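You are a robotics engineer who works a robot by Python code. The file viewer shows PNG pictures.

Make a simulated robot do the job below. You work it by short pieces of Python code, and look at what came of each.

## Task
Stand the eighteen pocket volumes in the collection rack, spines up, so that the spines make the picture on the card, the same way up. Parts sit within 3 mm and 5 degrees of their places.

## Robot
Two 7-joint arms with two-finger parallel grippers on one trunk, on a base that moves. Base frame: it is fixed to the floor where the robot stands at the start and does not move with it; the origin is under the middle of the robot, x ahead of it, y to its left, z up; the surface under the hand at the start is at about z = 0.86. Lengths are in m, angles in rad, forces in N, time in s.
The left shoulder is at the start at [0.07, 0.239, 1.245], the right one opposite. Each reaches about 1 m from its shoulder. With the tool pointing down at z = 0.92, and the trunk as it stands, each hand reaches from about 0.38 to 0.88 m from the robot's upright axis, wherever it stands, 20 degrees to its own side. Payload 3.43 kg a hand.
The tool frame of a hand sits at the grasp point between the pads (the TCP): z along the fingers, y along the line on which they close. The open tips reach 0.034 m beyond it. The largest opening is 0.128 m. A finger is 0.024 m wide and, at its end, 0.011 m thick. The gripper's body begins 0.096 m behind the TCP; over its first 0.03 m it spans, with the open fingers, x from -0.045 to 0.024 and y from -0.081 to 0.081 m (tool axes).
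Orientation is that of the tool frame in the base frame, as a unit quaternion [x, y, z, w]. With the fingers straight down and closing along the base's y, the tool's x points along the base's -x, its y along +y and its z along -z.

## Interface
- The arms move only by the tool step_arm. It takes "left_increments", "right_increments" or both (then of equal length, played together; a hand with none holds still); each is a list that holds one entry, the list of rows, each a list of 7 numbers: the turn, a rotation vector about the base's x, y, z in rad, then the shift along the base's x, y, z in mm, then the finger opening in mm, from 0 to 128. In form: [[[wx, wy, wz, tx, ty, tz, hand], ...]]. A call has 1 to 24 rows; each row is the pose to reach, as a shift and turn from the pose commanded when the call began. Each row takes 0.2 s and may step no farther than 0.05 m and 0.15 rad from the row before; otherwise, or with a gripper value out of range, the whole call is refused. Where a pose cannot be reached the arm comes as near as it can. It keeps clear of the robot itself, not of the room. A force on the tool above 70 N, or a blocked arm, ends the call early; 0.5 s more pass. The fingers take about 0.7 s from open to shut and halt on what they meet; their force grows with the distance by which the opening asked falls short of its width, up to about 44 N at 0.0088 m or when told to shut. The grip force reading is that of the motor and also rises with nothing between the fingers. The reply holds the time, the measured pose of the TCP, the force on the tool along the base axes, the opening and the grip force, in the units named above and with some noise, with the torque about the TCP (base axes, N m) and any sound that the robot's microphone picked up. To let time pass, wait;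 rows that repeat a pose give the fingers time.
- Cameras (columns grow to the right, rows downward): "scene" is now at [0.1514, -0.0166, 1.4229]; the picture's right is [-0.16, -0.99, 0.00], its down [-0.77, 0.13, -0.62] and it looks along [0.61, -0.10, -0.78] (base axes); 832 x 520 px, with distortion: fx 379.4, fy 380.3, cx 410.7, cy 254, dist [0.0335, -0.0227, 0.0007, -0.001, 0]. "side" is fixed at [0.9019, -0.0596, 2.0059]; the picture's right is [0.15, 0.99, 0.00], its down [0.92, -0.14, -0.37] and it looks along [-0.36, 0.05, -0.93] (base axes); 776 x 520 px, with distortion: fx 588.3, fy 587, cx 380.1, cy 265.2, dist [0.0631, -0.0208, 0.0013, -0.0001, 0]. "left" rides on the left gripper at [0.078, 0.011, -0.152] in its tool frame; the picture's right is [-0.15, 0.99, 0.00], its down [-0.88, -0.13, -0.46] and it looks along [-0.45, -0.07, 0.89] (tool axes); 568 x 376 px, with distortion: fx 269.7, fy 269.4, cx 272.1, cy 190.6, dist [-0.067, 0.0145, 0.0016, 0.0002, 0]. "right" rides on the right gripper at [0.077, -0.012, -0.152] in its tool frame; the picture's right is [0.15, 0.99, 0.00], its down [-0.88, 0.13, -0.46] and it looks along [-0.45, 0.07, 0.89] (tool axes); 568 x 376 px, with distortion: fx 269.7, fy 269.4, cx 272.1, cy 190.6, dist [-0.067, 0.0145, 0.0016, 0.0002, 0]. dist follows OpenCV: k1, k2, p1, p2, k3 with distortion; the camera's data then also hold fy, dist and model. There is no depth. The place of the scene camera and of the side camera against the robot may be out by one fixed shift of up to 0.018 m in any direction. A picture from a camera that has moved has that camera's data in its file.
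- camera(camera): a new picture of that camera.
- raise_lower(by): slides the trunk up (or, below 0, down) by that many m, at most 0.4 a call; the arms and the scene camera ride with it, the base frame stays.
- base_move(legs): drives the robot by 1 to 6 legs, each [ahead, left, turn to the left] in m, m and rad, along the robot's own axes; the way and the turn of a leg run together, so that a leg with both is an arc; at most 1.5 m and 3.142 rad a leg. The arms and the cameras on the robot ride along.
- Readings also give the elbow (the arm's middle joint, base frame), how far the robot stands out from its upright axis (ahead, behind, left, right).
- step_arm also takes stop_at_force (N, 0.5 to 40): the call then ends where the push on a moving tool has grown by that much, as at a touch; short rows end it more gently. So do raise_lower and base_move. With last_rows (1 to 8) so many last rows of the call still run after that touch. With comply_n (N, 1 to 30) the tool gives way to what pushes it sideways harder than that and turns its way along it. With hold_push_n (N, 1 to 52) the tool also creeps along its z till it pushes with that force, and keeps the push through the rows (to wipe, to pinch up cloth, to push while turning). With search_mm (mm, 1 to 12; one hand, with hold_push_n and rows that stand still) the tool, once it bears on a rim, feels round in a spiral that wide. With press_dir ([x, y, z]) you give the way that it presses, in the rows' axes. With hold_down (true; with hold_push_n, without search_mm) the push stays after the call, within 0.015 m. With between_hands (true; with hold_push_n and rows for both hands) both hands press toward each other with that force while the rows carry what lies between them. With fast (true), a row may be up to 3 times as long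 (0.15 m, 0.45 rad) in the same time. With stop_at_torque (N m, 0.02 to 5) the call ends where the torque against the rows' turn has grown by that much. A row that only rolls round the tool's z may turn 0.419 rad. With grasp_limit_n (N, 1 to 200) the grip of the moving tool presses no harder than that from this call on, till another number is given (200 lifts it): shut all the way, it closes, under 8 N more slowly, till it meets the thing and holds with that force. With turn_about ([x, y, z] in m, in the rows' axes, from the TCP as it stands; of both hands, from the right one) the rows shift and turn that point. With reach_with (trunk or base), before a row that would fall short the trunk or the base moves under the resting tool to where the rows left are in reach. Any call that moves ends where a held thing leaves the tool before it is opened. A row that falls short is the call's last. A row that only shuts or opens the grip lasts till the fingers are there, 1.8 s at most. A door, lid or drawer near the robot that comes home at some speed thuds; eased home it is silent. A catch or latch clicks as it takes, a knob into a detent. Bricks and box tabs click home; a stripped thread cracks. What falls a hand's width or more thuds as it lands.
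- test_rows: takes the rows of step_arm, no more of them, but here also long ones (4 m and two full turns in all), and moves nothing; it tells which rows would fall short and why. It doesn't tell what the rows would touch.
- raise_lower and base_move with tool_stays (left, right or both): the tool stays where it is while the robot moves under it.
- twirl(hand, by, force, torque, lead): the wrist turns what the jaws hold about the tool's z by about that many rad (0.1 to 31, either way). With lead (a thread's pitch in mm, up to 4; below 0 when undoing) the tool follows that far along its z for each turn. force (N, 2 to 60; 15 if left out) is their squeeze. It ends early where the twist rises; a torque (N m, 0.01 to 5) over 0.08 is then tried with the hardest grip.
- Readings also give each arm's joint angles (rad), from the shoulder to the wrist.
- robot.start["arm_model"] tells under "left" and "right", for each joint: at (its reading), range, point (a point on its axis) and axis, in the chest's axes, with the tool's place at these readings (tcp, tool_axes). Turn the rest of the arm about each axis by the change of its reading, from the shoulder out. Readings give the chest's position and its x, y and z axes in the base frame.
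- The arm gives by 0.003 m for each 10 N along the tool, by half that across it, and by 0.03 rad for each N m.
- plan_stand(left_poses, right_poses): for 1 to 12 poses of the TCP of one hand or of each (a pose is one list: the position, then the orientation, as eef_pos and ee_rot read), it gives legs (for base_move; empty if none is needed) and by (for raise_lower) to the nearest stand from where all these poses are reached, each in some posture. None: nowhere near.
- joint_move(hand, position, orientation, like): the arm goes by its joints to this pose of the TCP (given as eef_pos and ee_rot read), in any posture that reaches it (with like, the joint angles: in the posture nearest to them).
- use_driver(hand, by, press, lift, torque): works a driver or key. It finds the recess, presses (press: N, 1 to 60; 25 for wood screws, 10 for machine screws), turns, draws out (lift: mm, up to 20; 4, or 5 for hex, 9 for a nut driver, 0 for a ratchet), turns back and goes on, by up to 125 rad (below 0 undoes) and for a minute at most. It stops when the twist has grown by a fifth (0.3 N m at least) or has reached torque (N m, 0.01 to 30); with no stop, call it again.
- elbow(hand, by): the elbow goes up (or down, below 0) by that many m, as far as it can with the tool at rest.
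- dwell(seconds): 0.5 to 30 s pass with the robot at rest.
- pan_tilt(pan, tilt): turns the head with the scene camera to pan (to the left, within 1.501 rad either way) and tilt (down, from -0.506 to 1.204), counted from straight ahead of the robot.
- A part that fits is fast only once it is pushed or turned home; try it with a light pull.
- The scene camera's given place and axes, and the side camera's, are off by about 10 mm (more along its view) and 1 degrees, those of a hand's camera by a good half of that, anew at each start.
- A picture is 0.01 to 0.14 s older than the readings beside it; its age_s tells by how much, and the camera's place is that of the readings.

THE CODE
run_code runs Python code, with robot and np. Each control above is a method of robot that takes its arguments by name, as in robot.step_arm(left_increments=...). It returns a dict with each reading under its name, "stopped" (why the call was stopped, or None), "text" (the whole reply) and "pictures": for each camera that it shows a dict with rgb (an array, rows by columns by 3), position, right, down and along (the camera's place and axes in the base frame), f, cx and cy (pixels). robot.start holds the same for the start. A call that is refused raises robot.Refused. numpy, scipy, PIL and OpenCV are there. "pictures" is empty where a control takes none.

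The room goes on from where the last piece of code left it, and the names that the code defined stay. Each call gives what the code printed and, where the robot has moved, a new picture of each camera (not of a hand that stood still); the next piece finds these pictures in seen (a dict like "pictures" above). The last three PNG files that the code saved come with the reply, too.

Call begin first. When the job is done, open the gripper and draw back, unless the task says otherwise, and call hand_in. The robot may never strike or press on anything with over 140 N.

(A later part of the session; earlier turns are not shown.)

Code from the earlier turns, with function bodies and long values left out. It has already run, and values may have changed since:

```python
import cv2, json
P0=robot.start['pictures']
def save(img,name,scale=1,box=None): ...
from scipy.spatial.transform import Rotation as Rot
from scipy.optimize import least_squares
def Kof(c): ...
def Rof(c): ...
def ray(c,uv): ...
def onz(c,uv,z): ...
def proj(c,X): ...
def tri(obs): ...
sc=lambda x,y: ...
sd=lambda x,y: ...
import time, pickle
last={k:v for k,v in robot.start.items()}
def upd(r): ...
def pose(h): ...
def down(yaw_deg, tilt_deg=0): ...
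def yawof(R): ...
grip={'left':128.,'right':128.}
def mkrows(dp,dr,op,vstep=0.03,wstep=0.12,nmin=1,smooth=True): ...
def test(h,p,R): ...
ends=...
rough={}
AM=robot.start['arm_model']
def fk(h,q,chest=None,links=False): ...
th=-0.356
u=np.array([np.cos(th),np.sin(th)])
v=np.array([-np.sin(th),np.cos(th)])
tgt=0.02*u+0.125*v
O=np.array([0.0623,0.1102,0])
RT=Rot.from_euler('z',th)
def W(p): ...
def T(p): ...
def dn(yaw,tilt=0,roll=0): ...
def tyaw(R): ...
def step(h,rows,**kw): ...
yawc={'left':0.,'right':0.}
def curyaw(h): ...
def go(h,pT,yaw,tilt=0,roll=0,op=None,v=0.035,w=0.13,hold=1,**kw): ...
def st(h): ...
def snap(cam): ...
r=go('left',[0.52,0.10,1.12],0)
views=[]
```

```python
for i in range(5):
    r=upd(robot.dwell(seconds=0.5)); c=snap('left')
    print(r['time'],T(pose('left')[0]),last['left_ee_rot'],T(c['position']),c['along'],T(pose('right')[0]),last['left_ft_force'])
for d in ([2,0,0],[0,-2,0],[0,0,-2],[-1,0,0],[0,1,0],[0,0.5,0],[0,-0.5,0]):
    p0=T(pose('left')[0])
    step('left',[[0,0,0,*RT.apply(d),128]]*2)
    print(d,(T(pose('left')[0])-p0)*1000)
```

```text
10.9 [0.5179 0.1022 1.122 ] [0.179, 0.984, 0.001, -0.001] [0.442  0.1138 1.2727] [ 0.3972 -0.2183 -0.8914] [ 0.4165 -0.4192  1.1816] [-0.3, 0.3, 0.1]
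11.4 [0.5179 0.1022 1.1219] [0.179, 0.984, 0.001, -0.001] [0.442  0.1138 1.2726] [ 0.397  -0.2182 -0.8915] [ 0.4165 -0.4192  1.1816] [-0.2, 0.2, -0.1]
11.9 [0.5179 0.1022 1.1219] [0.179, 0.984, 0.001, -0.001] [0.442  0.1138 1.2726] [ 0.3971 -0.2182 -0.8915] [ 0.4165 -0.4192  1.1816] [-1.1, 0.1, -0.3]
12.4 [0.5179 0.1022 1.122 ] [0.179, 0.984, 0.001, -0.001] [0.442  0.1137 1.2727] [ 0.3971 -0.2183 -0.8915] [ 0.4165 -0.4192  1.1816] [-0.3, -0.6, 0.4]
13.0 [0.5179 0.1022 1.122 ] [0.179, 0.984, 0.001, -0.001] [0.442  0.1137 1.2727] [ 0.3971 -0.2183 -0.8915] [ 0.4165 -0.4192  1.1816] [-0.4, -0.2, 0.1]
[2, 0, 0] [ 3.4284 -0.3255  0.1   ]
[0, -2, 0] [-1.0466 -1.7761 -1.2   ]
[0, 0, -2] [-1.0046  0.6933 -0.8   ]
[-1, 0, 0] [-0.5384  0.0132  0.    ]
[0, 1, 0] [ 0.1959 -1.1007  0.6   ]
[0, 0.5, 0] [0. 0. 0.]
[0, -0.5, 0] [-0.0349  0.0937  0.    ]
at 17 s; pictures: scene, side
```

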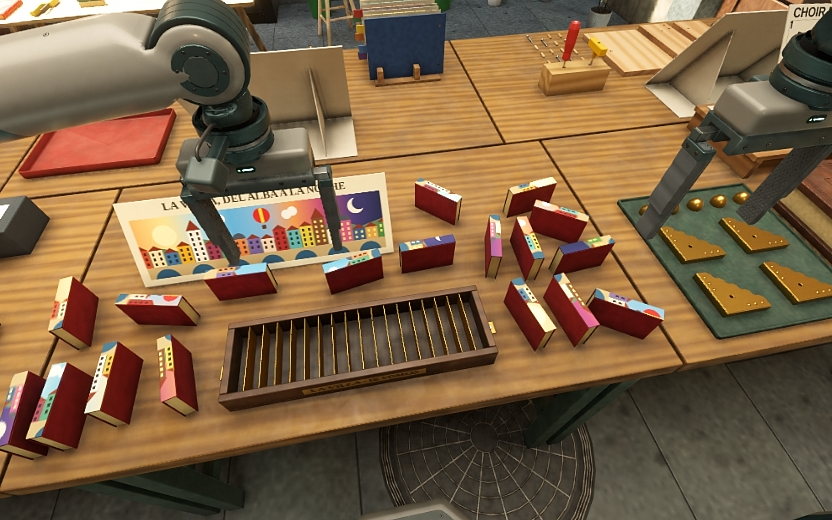

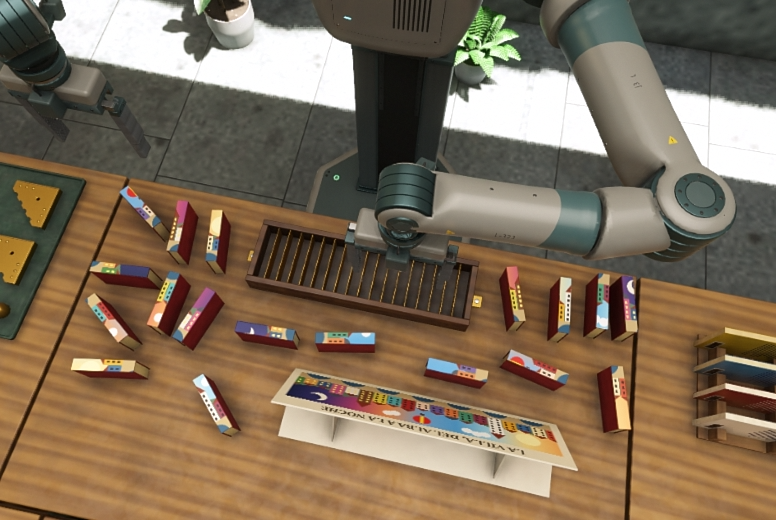

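```python
def go(h,pT,yaw,tilt=0,roll=0,op=None,v=0.035,w=0.13,hold=1,**kw):
    "straight move in table frame, with unwrapped yaw"
    if op is not None: grip[h]=float(op)
    p1=W(pT)
    p0,Rc=pose(h); y0=curyaw(h)
    e0=(dn(y0).inv()*Rc).as_rotvec(); e1=(dn(yaw).inv()*dn(yaw,tilt,roll)).as_rotvec()
    ang=np.hypot(np.radians(yaw-y0),np.linalg.norm(e1-e0))
    n=max(1,int(np.ceil(np.linalg.norm(p1-p0)/v)),int(np.ceil(ang/w)))
    ss=[(i+1)/n for i in range(n)]
    if n>=4: ss=[(i+0.5)/n for i in range(n)]+[1.0]
    ss+= [1.0]*hold
    path=[(p0+(p1-p0)*s,dn(y0+(yaw-y0)*s)*Rot.from_rotvec(e0+(e1-e0)*s),y0+(yaw-y0)*s) for s in ss]
    pb,Rb=p0,Rc
    nch=int(np.ceil(len(path)/22)); per=int(np.ceil(len(path)/nch))
    for i in range(0,len(path),per):
        ch=path[i:i+per]
        rows=[[*(R*Rb.inv()).as_rotvec(),*((p-pb)*1000),grip[h]] for p,R,_ in ch]
        r=step(h,rows,**kw)
        pb,Rb,yawc[h]=ch[-1]
        if r['stopped']: break
    pe,Re=pose(h)
    err=np.linalg.norm(pe-p1); er=np.degrees((Re*dn(yaw,tilt,roll).inv()).magnitude())
    if (err>0.006 or er>1.5) and not r['stopped']: print('OFF',h,T(pe),round(err,4),round(er,2),last[h+'_joint angles'],[k for k in r if 'short' in k or 'reach' in k])
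    return r
def view(h):
    upd(robot.dwell(seconds=0.5))
    c=snap(h); views.append((h,c,pose(h))); return c
def mosaic(cs,name,cols=3,scale=1):
    ims=[c['rgb'] if isinstance(c,dict) else c for c in cs]
    while len(ims)%cols: ims.append(np.zeros_like(ims[0]))
    save(np.vstack([np.hstack(ims[i:i+cols]) for i in range(0,len(ims),cols)]),name,scale)
views=[]
L=[([0.50,0.10,1.10],0,0),([0.52,-0.05,1.10],-30,0),([0.45,-0.05,1.08],-90,0),([0.45,0.10,1.08],-90,0),([0.50,0.22,1.10],-150,0),
([0.58,0.28,1.10],-90,0),([0.50,0.42,1.08],-90,0),([0.50,0.45,1.10],-170,0),([0.58,0.45,1.08],-40,0),([0.50,0.45,1.08],20,0),([0.48,0.38,1.08],85,0),([0.52,0.22,1.10],60,0)]
for p,y,t in L:
    r=go('left',p,y,t); view('left'); st('left')
    if r['stopped']: break
mosaic([x[1] for x in views],'a.png')
```

```text
left T [0.5004 0.1002 1.0988] yaw 0.47 zaxis [ 0.0059  0.0011 -1.    ] q [1.506, 0.559, -1.508, 2.098, 1.529, -1.623, 1.545] F [0.2, 1.3, 0.5] op 0.1278 0.1
left T [ 0.5198 -0.0504  1.1001] yaw -29.91 zaxis [-0.0042 -0.0017 -1.    ] q [1.536, 0.199, -1.525, 1.81, 1.546, -1.613, 1.087] F [-0.3, -0.7, 0.6] op 0.1278 0.2
left T [ 0.4492 -0.0499  1.0803] yaw -90.13 zaxis [-0.0033  0.0023 -1.    ] q [1.515, 0.192, -1.557, 2.009, 1.522, -1.599, 0.241] F [0.0, 0.8, 0.6] op 0.1278 0.1
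left T [0.4505 0.0999 1.0792] yaw -90.28 zaxis [-0.0005  0.0028 -1.    ] q [1.508, 0.567, -1.559, 2.243, 1.513, -1.587, 0.099] F [-0.3, -0.2, 1.1] op 0.1278 0.0
left T [0.5008 0.2207 1.1013] yaw -149.50 zaxis [-0.0064 -0.0052 -1.    ] q [1.55, 0.855, -1.539, 2.157, 1.573, -1.585, -1.306] F [0.1, -0.2, 0.8] op 0.1278 0.0
left T [0.5799 0.2803 1.0997] yaw -90.38 zaxis [-0.0011 -0.0016 -1.    ] q [1.557, 0.883, -1.541, 1.89, 1.567, -1.59, -0.569] F [0.1, -0.3, -0.9] op 0.1278 0.1
left T [0.4983 0.4203 1.0798] yaw -90.06 zaxis [ 0.0051  0.0038 -1.    ] q [1.504, 1.257, -1.543, 2.047, 1.529, -1.548, -0.778] F [0.1, 0.5, 0.4] op 0.1278 0.1
left T [0.5014 0.4499 1.0994] yaw -169.93 zaxis [-0.0005  0.0019 -1.    ] q [1.525, 1.295, -1.525, 1.993, 1.559, -1.578, -2.267] F [0.0, 0.4, 0.2] op 0.1278 0.0
left T [0.5797 0.4507 1.0798] yaw -40.12 zaxis [-0.0023 -0.0016 -1.    ] q [1.541, 1.14, -1.574, 1.738, 1.553, -1.541, -0.099] F [-0.1, -0.1, -0.5] op 0.1278 0.1
left T [0.5013 0.4495 1.0804] yaw 20.17 zaxis [-0.0019 -0.0007 -1.    ] q [1.489, 1.297, -1.534, 1.993, 1.534, -1.541, 1.054] F [0.3, 0.4, -0.5] op 0.1278 0.0
left T [0.4789 0.3789 1.0809] yaw 84.82 zaxis [-0.0048  0.0036 -1.    ] q [1.487, 1.22, -1.538, 2.149, 1.522, -1.552, 2.41] F [0.1, -0.2, 0.9] op 0.1278 0.0
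left T [0.518  0.2201 1.0985] yaw 59.91 zaxis [ 0.  0. -1.] q [1.56, 0.833, -1.541, 2.101, 1.574, -1.592, 2.318] F [-0.7, 0.0, 0.2] op 0.1278 0.1
at 53 s; pictures: scene, left, side, a.png
```

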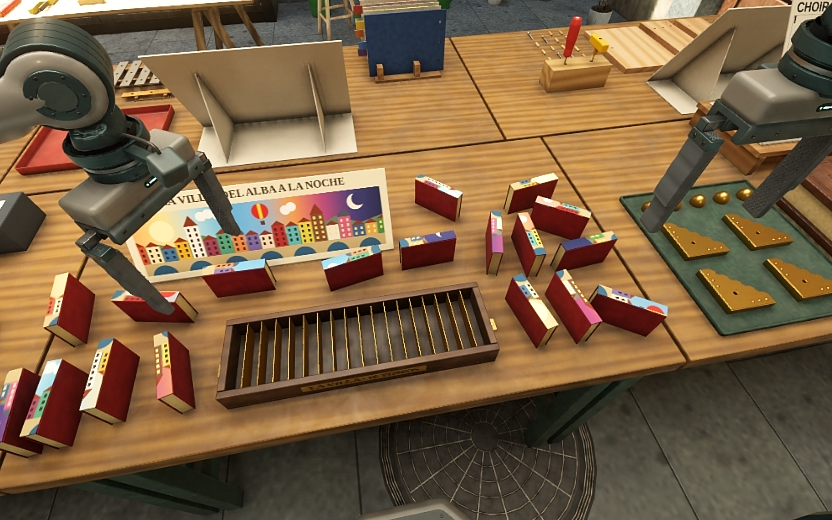

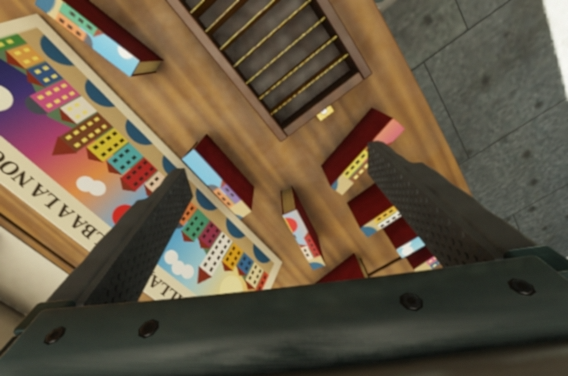

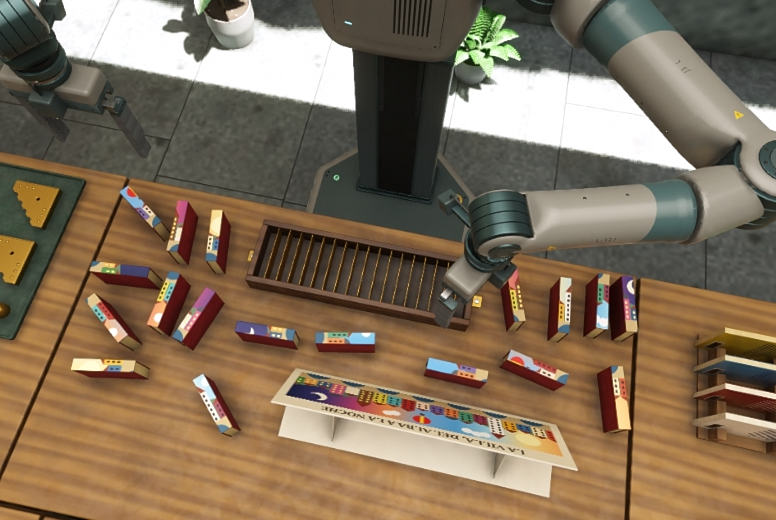

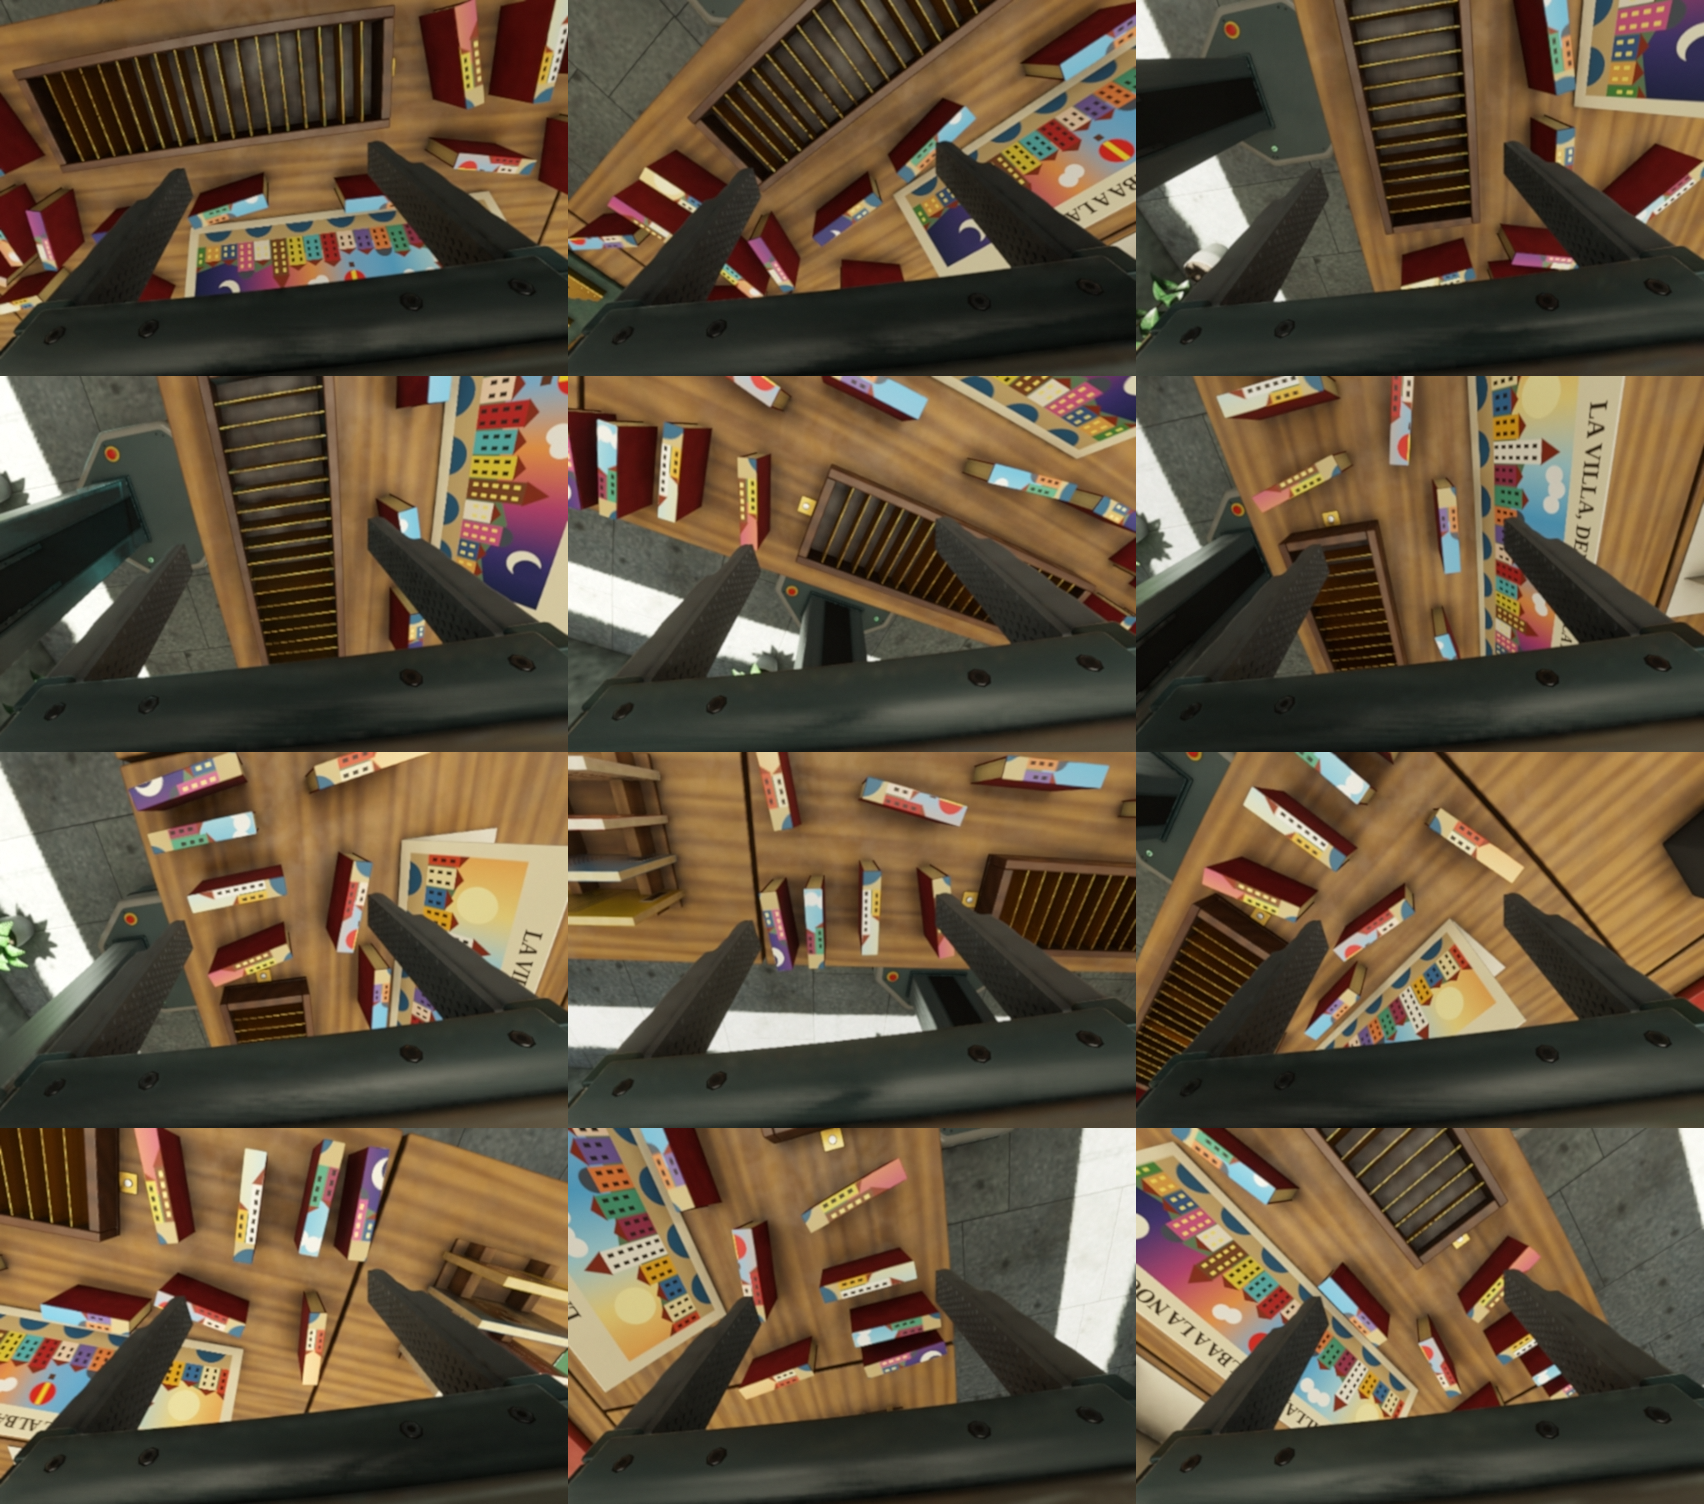

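```python
go('left',[0.42,0.50,1.16],0); st('left')
Rr=[([0.48,-0.36,1.08],0,0),([0.62,-0.36,1.08],-20,0),([0.52,-0.38,1.08],-80,0),([0.60,-0.25,1.08],-80,0),([0.70,-0.28,1.08],20,0),([0.66,-0.32,1.08],90,0),([0.48,-0.34,1.08],90,0),
([0.52,-0.28,1.08],170,0),([0.45,-0.12,1.08],90,0),([0.58,-0.05,1.10],90,0),([0.45,0.04,1.08],90,0),([0.45,0.20,1.08],90,0),([0.50,0.08,1.10],30,0),([0.50,-0.10,1.10],0,0)]
n0=len(views)
for p,y,t in Rr:
    r=go('right',p,y,t); view('right'); st('right')
    if r['stopped']: break
mosaic([x[1] for x in views[n0:]],'a.png')
pickle.dump(views,open('views.pkl','wb'))
```

```text
left T [0.4217 0.5005 1.1608] yaw 0.36 zaxis [ 0.002   0.0004 -1.    ] q [1.585, 1.513, -1.386, 2.114, 1.674, -1.738, 0.616] F [0.6, -0.3, 0.6] op 0.1278 0.1
right T [ 0.48   -0.3615  1.0792] yaw -0.11 zaxis [-0.002  -0.0004 -1.    ] q [1.658, 1.175, -1.738, 2.166, 1.55, -1.48, 0.99] F [0.0, 0.3, -0.1] op 0.1278 0.1
right T [ 0.6192 -0.361   1.0814] yaw -19.84 zaxis [ 0.006 -0.004 -1.   ] q [1.621, 0.939, -1.702, 1.702, 1.581, -1.473, 1.105] F [-1.1, -0.2, 0.4] op 0.1278 0.0
right T [ 0.5205 -0.3791  1.0784] yaw -79.99 zaxis [ 0.  0. -1.] q [1.656, 1.138, -1.735, 2.019, 1.566, -1.477, 2.274] F [0.1, -0.2, 0.3] op 0.1278 0.1
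right T [ 0.6016 -0.2505  1.0817] yaw -79.99 zaxis [ 0.  0. -1.] q [1.625, 0.782, -1.7, 1.817, 1.585, -1.473, 2.424] F [0.3, 0.2, 0.3] op 0.1278 0.0
right T [ 0.6983 -0.2792  1.0788] yaw 19.82 zaxis [ 0.0014 -0.0038 -1.    ] q [1.611, 0.672, -1.689, 1.424, 1.611, -1.482, 0.4] F [-0.4, 0.1, 0.2] op 0.1278 0.2
right T [ 0.6592 -0.3204  1.0809] yaw 89.87 zaxis [-0.0023 -0.0033 -1.    ] q [1.618, 0.803, -1.689, 1.567, 1.602, -1.487, -0.81] F [0.9, 0.9, 0.3] op 0.1278 0.0
right T [ 0.4805 -0.3402  1.0794] yaw 90.19 zaxis [-0.0033  0.0023 -1.    ] q [1.628, 1.131, -1.702, 2.176, 1.548, -1.489, -0.532] F [-1.3, -0.3, -0.1] op 0.1278 0.1
right T [ 0.5197 -0.2784  1.0799] yaw 169.91 zaxis [ 0.0002 -0.002  -1.    ] q [1.623, 0.948, -1.696, 2.084, 1.555, -1.484, -1.831] F [-0.3, -0.2, 0.0] op 0.1278 0.1
right T [ 0.4504 -0.1226  1.0806] yaw 90.03 zaxis [ 0.0026 -0.0067 -1.    ] q [1.609, 0.606, -1.672, 2.26, 1.538, -1.494, 0.08] F [0.4, 0.6, 0.6] op 0.1278 0.1
right T [ 0.5803 -0.048   1.0986] yaw 90.03 zaxis [-0.0031  0.0095 -1.    ] q [1.627, 0.393, -1.635, 1.766, 1.614, -1.51, -0.204] F [-0.2, -0.4, -0.4] op 0.1278 0.1
right T [0.4493 0.0386 1.0795] yaw 90.03 zaxis [ 0.0005 -0.0028 -1.    ] q [1.606, 0.201, -1.651, 2.023, 1.566, -1.494, 0.248] F [0.2, 1.0, -1.1] op 0.1278 0.1
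right T [0.4503 0.202  1.0804] yaw 90.03 zaxis [ 0.0005 -0.0028 -1.    ] q [1.593, -0.173, -1.634, 1.621, 1.585, -1.506, 0.22] F [0.4, 0.0, 0.0] op 0.1278 0.1
right T [0.5006 0.0792 1.1013] yaw 30.15 zaxis [ 0.0045 -0.0001 -1.    ] q [1.618, 0.124, -1.62, 1.808, 1.599, -1.515, 1.154] F [-0.1, 0.2, 0.6] op 0.1278 0.1
right T [ 0.499  -0.0993  1.0995] yaw 0.00 zaxis [ 0.0004 -0.002  -1.    ] q [1.621, 0.548, -1.637, 2.093, 1.587, -1.515, 1.539] F [0.1, -0.2, 0.5] op 0.1278 0.1
at 97 s; pictures: scene, right, left, side, a.png
```

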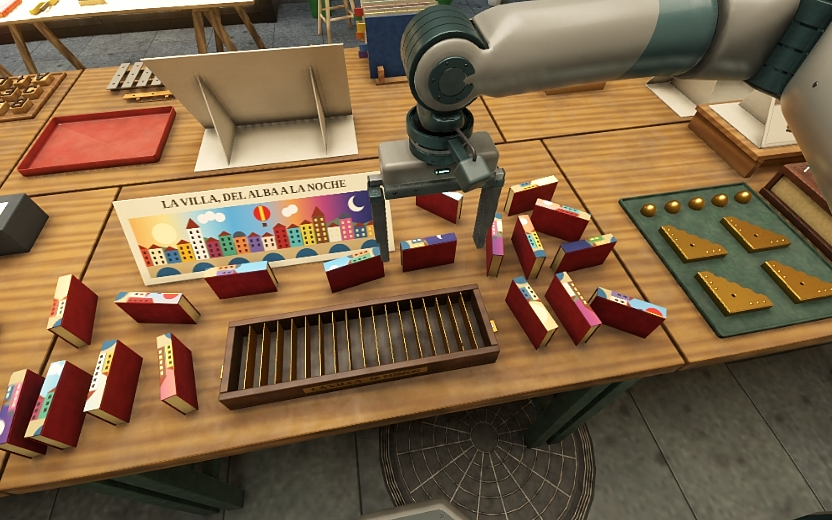

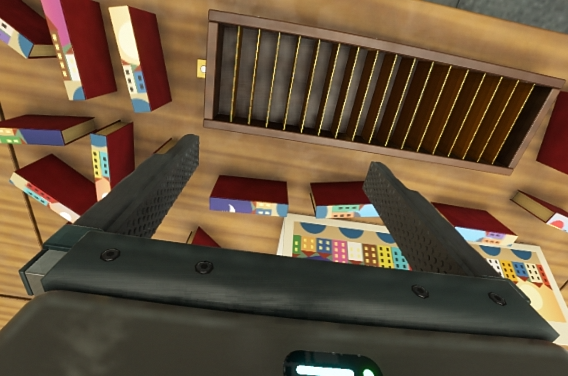

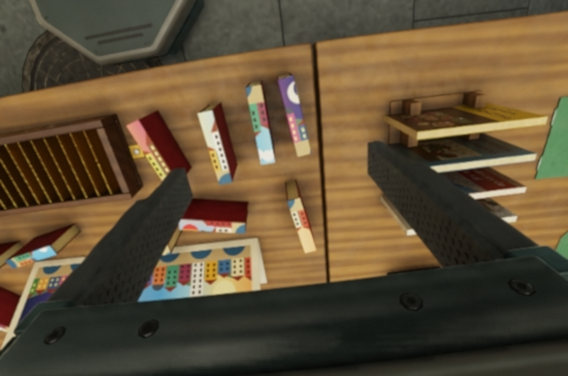

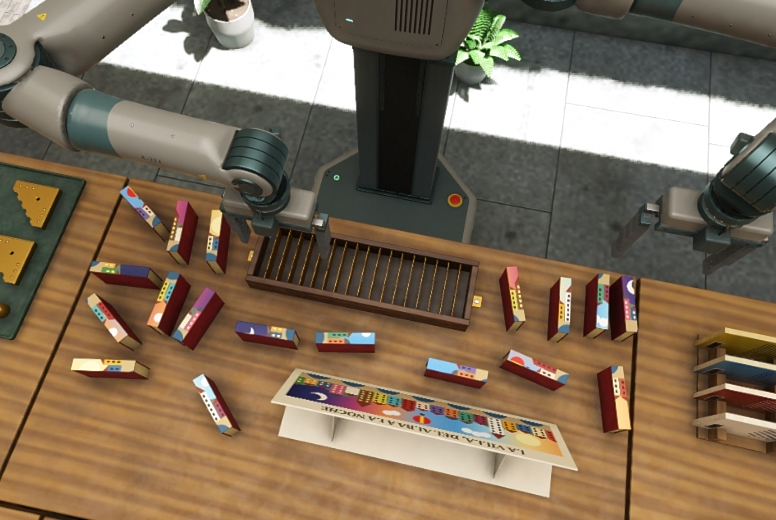

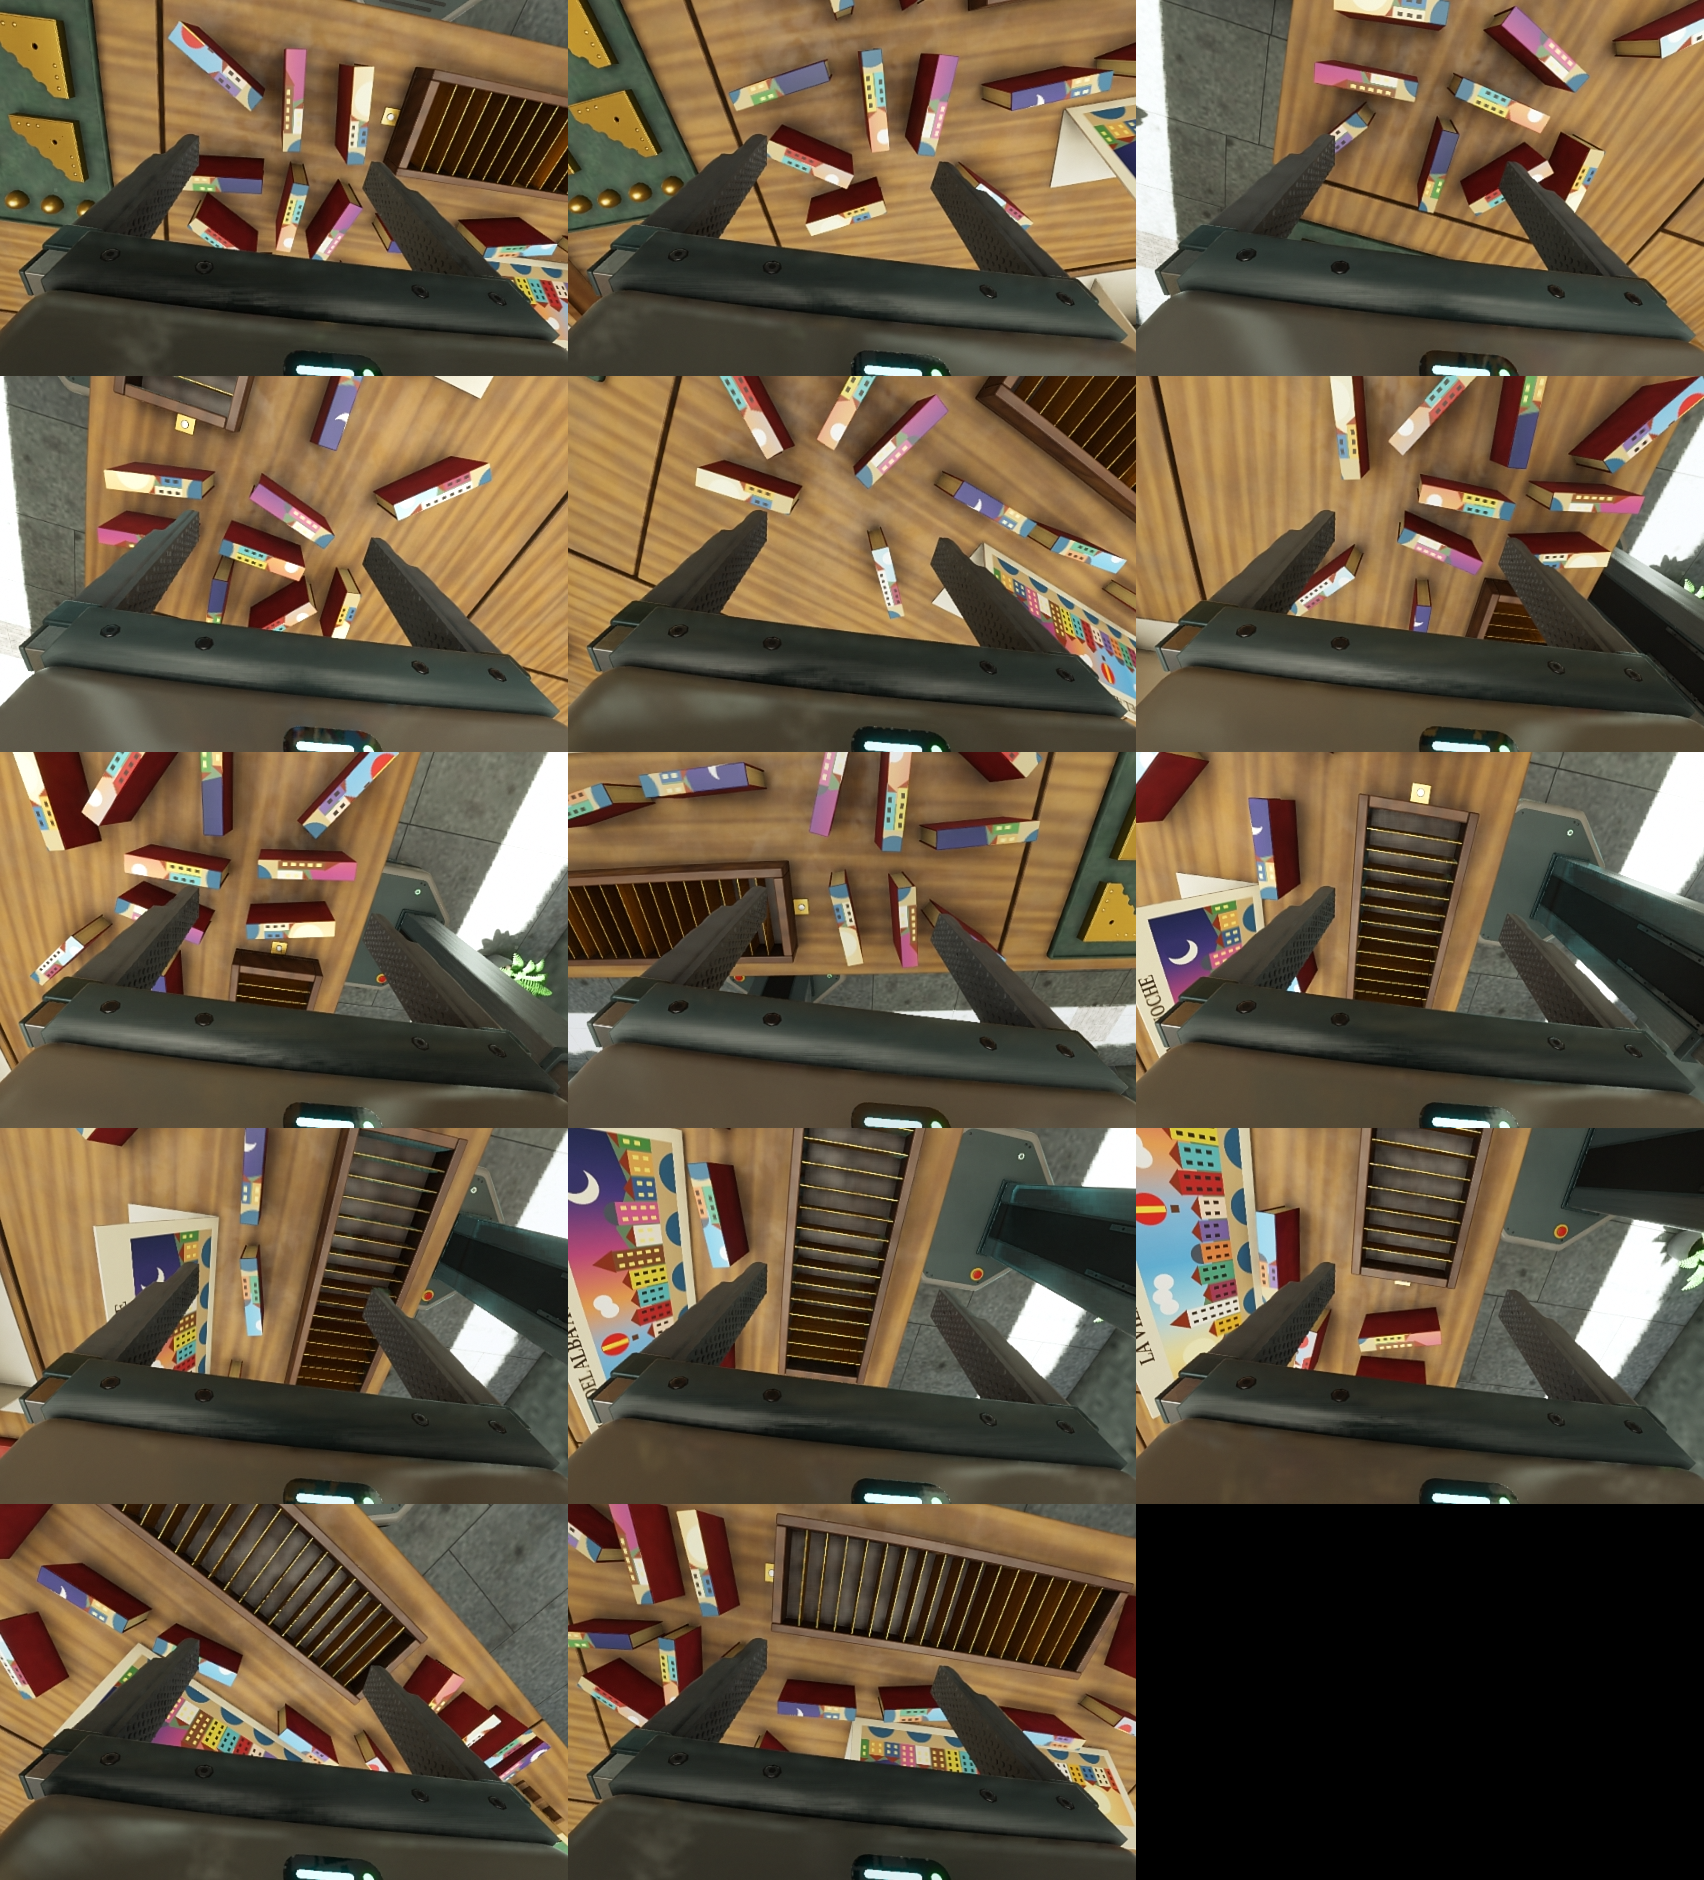

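```python
def gmask(h):
    m=np.full((376,568),255,np.uint8)
    if h=='left':
        poly=[(0,352),(12,325),(48,296),(125,212),(172,166),(188,166),(196,200),(143,296),(453,262),(366,178),(364,138),(384,139),(412,160),(436,168),(532,245),(568,256),(568,376),(0,376)]
    else:
        poly=[(0,300),(18,262),(42,232),(70,222),(148,152),(166,148),(184,130),(203,132),(203,168),(157,236),(410,262),(360,190),(368,158),(386,160),(408,186),(424,190),(504,274),(525,282),(568,325),(568,376),(0,376)]
    cv2.fillPoly(m,[np.array(poly,np.int32)],0)
    return cv2.erode(m,np.ones((5,5),np.uint8))
GM={h:gmask(h) for h in('left','right')}
def ortho(c,z,box,res=0.0005,mask=None):
    # rows: u from far to near; cols: v from left to right. box=(u0,u1,v0,v1)
    us=np.arange(box[1],box[0],-res); vs=np.arange(box[3],box[2],-res)
    U,V=np.meshgrid(us,vs,indexing='ij')
    X=W(np.c_[U.ravel(),V.ravel(),np.full(U.size,z)])
    Y=(X-np.array(c['position']))@Rof(c)
    ok=(Y[:,2]>0.02)&(np.hypot(Y[:,0],Y[:,1])<1.45*Y[:,2])
    uv=proj(c,X); uv[~ok]=-10
    mx=uv[:,0].reshape(U.shape).astype(np.float32); my=uv[:,1].reshape(U.shape).astype(np.float32)
    im=cv2.remap(c['rgb'],mx,my,cv2.INTER_CUBIC)
    if mask is None: mask=np.full(c['rgb'].shape[:2],255,np.uint8)
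    mk=cv2.remap(mask,mx,my,cv2.INTER_NEAREST)
    return im,mk,mx,my
BOX=(0.33,0.86,-0.56,0.62)
sift=cv2.SIFT_create(contrastThreshold=0.025)
feats=[]
for h,c,_ in views:
    im,mk,mx,my=ortho(c,0.945,BOX,0.0006,GM[h])
    g=cv2.GaussianBlur(cv2.cvtColor(im,cv2.COLOR_RGB2GRAY),(0,0),0.8 if h=='left' else 1.5)
    kp,de=sift.detectAndCompute(g,cv2.erode(mk,np.ones((15,15),np.uint8)))
    xy=np.array([k.pt for k in kp],np.float32)
    uv=np.c_[cv2.remap(mx,xy[:,:1],xy[:,1:],cv2.INTER_LINEAR),cv2.remap(my,xy[:,:1],xy[:,1:],cv2.INTER_LINEAR)]
    feats.append(dict(xy=xy,uv=uv,de=de,ang=np.array([k.angle for k in kp]),sz=np.array([k.size for k in kp])))
print([len(f['xy']) for f in feats])
pairs=[]
for i in range(len(views)):
    for j in range(i+1,len(views)):
        a,b=feats[i],feats[j]
        D=np.linalg.norm(a['xy'][:,None]-b['xy'][None],axis=2)*0.0006
        A=np.abs((a['ang'][:,None]-b['ang'][None]+180)%360-180)
        S=np.abs(np.log(a['sz'][:,None]/b['sz'][None]))
        dd=np.sqrt(np.maximum((a['de']**2).sum(1)[:,None]+(b['de']**2).sum(1)[None]-2*a['de']@b['de'].T,0))
        dd[(D>0.035)|(A>15)|(S>0.3)|(a['sz'][:,None]>25)]=1e4
        for k in range(len(dd)):
            o=np.argsort(dd[k])[:2]
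            if dd[k,o[0]]<190 and dd[k,o[0]]<0.7*dd[k,o[1]] and np.argmin(dd[:,o[0]])==k:
                pairs.append((i,j,*a['uv'][k],*b['uv'][o[0]]))
pairs=np.unique(np.array(pairs),axis=0); print(len(pairs))
```

```text
[781, 695, 431, 562, 476, 725, 465, 391, 595, 564, 533, 726, 478, 335, 313, 353, 483, 330, 364, 424, 407, 460, 616, 585, 556, 691]
4079
at 97 s; pictures: none, as the robot has not moved
```

```python
def corr(c,d):
    c2=dict(c); R=Rof(c); R2=R@Rot.from_rotvec(d[:3]).as_matrix()
    c2['position']=np.array(c['position'])+R@d[3:6]
    c2['right'],c2['down'],c2['along']=R2.T
    return c2
def und(c,uv):
    p=cv2.undistortPointsIter(np.array(uv,float).reshape(-1,1,2),Kof(c),np.array(c['dist'],float),None,None,(3,50,1e-9)).reshape(-1,2)
    d=np.c_[p,np.ones(len(p))]; return d/np.linalg.norm(d,axis=1,keepdims=True)
def ray(c,uv): return und(c,uv)@Rof(c).T
I=pairs[:,0].astype(int);J=pairs[:,1].astype(int)
dA=und(views[0][1],pairs[:,2:4]); dB=und(views[0][1],pairs[:,4:6])
hid=np.array([0 if x[0]=='left' else 1 for x in views])
VR=np.array([Rof(x[1]) for x in views]); VP=np.array([x[1]['position'] for x in views])
def epi(x,ret=False):
    d=x[:12].reshape(2,6)[hid]
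    R=VR@Rot.from_rotvec(d[:,:3]).as_matrix(); P=VP+np.einsum('nij,nj->ni',VR,d[:,3:])
    a=np.einsum('nij,nj->ni',R[I],dA); b=np.einsum('nij,nj->ni',R[J],dB)
    w=P[J]-P[I]; n=np.cross(a,b); nn=np.linalg.norm(n,axis=1)
    ta=np.einsum('ni,ni->n',np.cross(w,b),n)/nn**2; tb=np.einsum('ni,ni->n',np.cross(w,a),n)/nn**2
    e=np.einsum('ni,ni->n',w,n)/nn/np.hypot(ta,tb)*270
    if ret: return e,T((P[I]+a*ta[:,None]+P[J]+b*tb[:,None])/2)
    return np.r_[e,x[:12]/np.tile([0.02]*3+[0.01]*3,2)]
x=np.zeros(12)
for fs in (3,1,0.4):
    s=least_squares(epi,x,loss='cauchy',f_scale=fs,x_scale=0.01); x=s.x
    e,X=epi(x,True); print(fs,x,np.median(np.abs(e)),(np.abs(e)<1).mean())
print(np.sqrt(np.diag(np.linalg.inv(s.jac.T@s.jac)))*0.4)
CAL={'left':x[:6].copy(),'right':x[6:].copy()}
ok=np.abs(e)<0.6
hh,bb=np.histogram(X[ok,2],bins=np.arange(0.85,1.0,0.002)); print([(round(b,3),int(a)) for a,b in zip(hh,bb) if a>3])
```

```text
3 [ 0.0023  0.0076 -0.0006 -0.0039 -0.0165  0.0397 -0.0073 -0.007  -0.007  -0.0074 -0.0097  0.0269] 0.40962042587219216 0.8602598676146114
1 [ 0.0016  0.0075 -0.0006 -0.0038 -0.024   0.0538 -0.0113 -0.0074 -0.0072 -0.0074 -0.0184  0.0408] 0.3956462212595163 0.8619759745035548
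0.4 [ 0.0012  0.0075 -0.0005 -0.0038 -0.0278  0.0611 -0.0119 -0.0072 -0.0072 -0.0076 -0.0225  0.0482] 0.38073402549078517 0.8585437607256681
[0.0005 0.0004 0.0002 0.0002 0.0026 0.0052 0.0007 0.0005 0.0002 0.0002 0.0027 0.0052]
[(np.float64(0.85), 32), (np.float64(0.852), 37), (np.float64(0.854), 31), (np.float64(0.856), 40), (np.float64(0.858), 34), (np.float64(0.86), 38), (np.float64(0.862), 36), (np.float64(0.864), 54), (np.float64(0.866), 56), (np.float64(0.868), 33), (np.float64(0.87), 127), (np.float64(0.872), 376), (np.float64(0.874), 595), (np.float64(0.876), 576), (np.float64(0.878), 280), (np.float64(0.88), 70), (np.float64(0.882), 23), (np.float64(0.884), 10), (np.float64(0.886), 5), (np.float64(0.888), 10), (np.float64(0.89), 4), (np.float64(0.892), 6)]
at 97 s; pictures: none, as the robot has not moved
```

```python
n0=len(views)
for p,y,t,ro in [([0.52,-0.30,1.08],0,25,0),([0.56,-0.30,1.08],0,-22,0),([0.52,-0.32,1.08],90,25,0),([0.52,-0.30,1.08],60,0,25),([0.56,-0.28,1.08],60,0,-25),([0.55,-0.15,1.09],90,-20,0)]:
    r=go('right',p,y,t,ro); view('right'); st('right')
    assert not r['stopped']
go('right',[0.42,-0.45,1.16],0)
for p,y,t,ro in [([0.50,0.38,1.08],0,25,0),([0.50,0.36,1.08],0,-22,0),([0.52,0.35,1.09],-90,25,0),([0.52,0.35,1.09],-60,0,25),([0.54,0.35,1.09],-60,0,-25),([0.54,0.15,1.10],-90,-20,0)]:
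    r=go('left',p,y,t,ro); view('left'); st('left')
    assert not r['stopped']
go('left',[0.42,0.50,1.16],0)
mosaic([x[1] for x in views[n0:]],'a.png')
pickle.dump(views,open('views.pkl','wb'))
```

```text
right T [ 0.5197 -0.2997  1.0805] yaw -0.03 zaxis [-0.4227  0.0014 -0.9063] q [1.578, 0.843, -1.684, 1.733, 1.895, -1.737, 0.897] F [0.6, 0.4, -0.5] op 0.1278 0.1
right T [ 0.5593 -0.3027  1.0809] yaw 0.02 zaxis [ 0.3744  0.0034 -0.9272] q [1.555, 1.061, -1.658, 2.227, 1.141, -1.349, 1.223] F [1.1, -0.7, -0.3] op 0.1278 0.1
right T [ 0.5212 -0.3187  1.0803] yaw 89.82 zaxis [ 0.0008 -0.4219 -0.9067] q [1.676, 0.798, -1.838, 2.08, 1.412, -1.784, -0.295] F [0.2, -0.6, -0.6] op 0.1278 0.1
right T [ 0.5199 -0.2998  1.0791] yaw 60.21 zaxis [ 0.3648 -0.213  -0.9064] q [1.62, 0.958, -1.778, 2.356, 1.061, -1.593, 0.377] F [0.7, -0.3, 0.5] op 0.1278 0.1
right T [ 0.56   -0.2806  1.0787] yaw 59.63 zaxis [-0.364   0.2119 -0.907 ] q [1.534, 0.848, -1.627, 1.613, 1.958, -1.607, -0.29] F [-1.0, 0.1, -0.9] op 0.1278 0.0
right T [ 0.5498 -0.151   1.0905] yaw 90.11 zaxis [ 0.0019  0.3415 -0.9399] q [1.515, 0.815, -1.557, 1.995, 1.66, -1.241, -0.421] F [0.7, 0.5, -0.6] op 0.1278 0.0
left T [0.4996 0.3802 1.0792] yaw 0.26 zaxis [-0.4219 -0.0053 -0.9066] q [1.456, 1.011, -1.527, 1.747, 1.801, -1.843, 0.777] F [-0.8, -0.2, 0.2] op 0.1278 0.1
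left T [0.4997 0.3601 1.0808] yaw -0.21 zaxis [ 0.3743  0.0027 -0.9273] q [1.353, 1.288, -1.45, 2.363, 1.119, -1.375, 1.108] F [0.1, 0.6, -0.5] op 0.1278 0.1
left T [0.522  0.3486 1.0901] yaw -89.74 zaxis [-0.0046  0.4189 -0.908 ] q [1.681, 0.881, -1.812, 2.087, 1.401, -1.806, -0.372] F [0.6, -0.2, 0.1] op 0.1278 0.0
left T [0.5197 0.3508 1.0889] yaw -59.78 zaxis [-0.3654 -0.2029 -0.9085] q [1.555, 1.026, -1.648, 1.712, 1.95, -1.641, -0.361] F [-0.1, 0.6, 0.5] op 0.1278 0.0
left T [0.5394 0.3503 1.0901] yaw -60.69 zaxis [ 0.3641  0.21   -0.9073] q [1.592, 1.086, -1.717, 2.288, 1.063, -1.543, 0.18] F [-0.1, 0.8, 0.6] op 0.1278 0.2
left T [0.54   0.1485 1.1011] yaw -89.54 zaxis [ 0.0029 -0.3463 -0.9381] q [1.532, 0.836, -1.58, 2.033, 1.662, -1.218, -0.387] F [0.6, -0.7, 0.5] op 0.1278 0.0
at 138 s; pictures: scene, right, side, a.png
```

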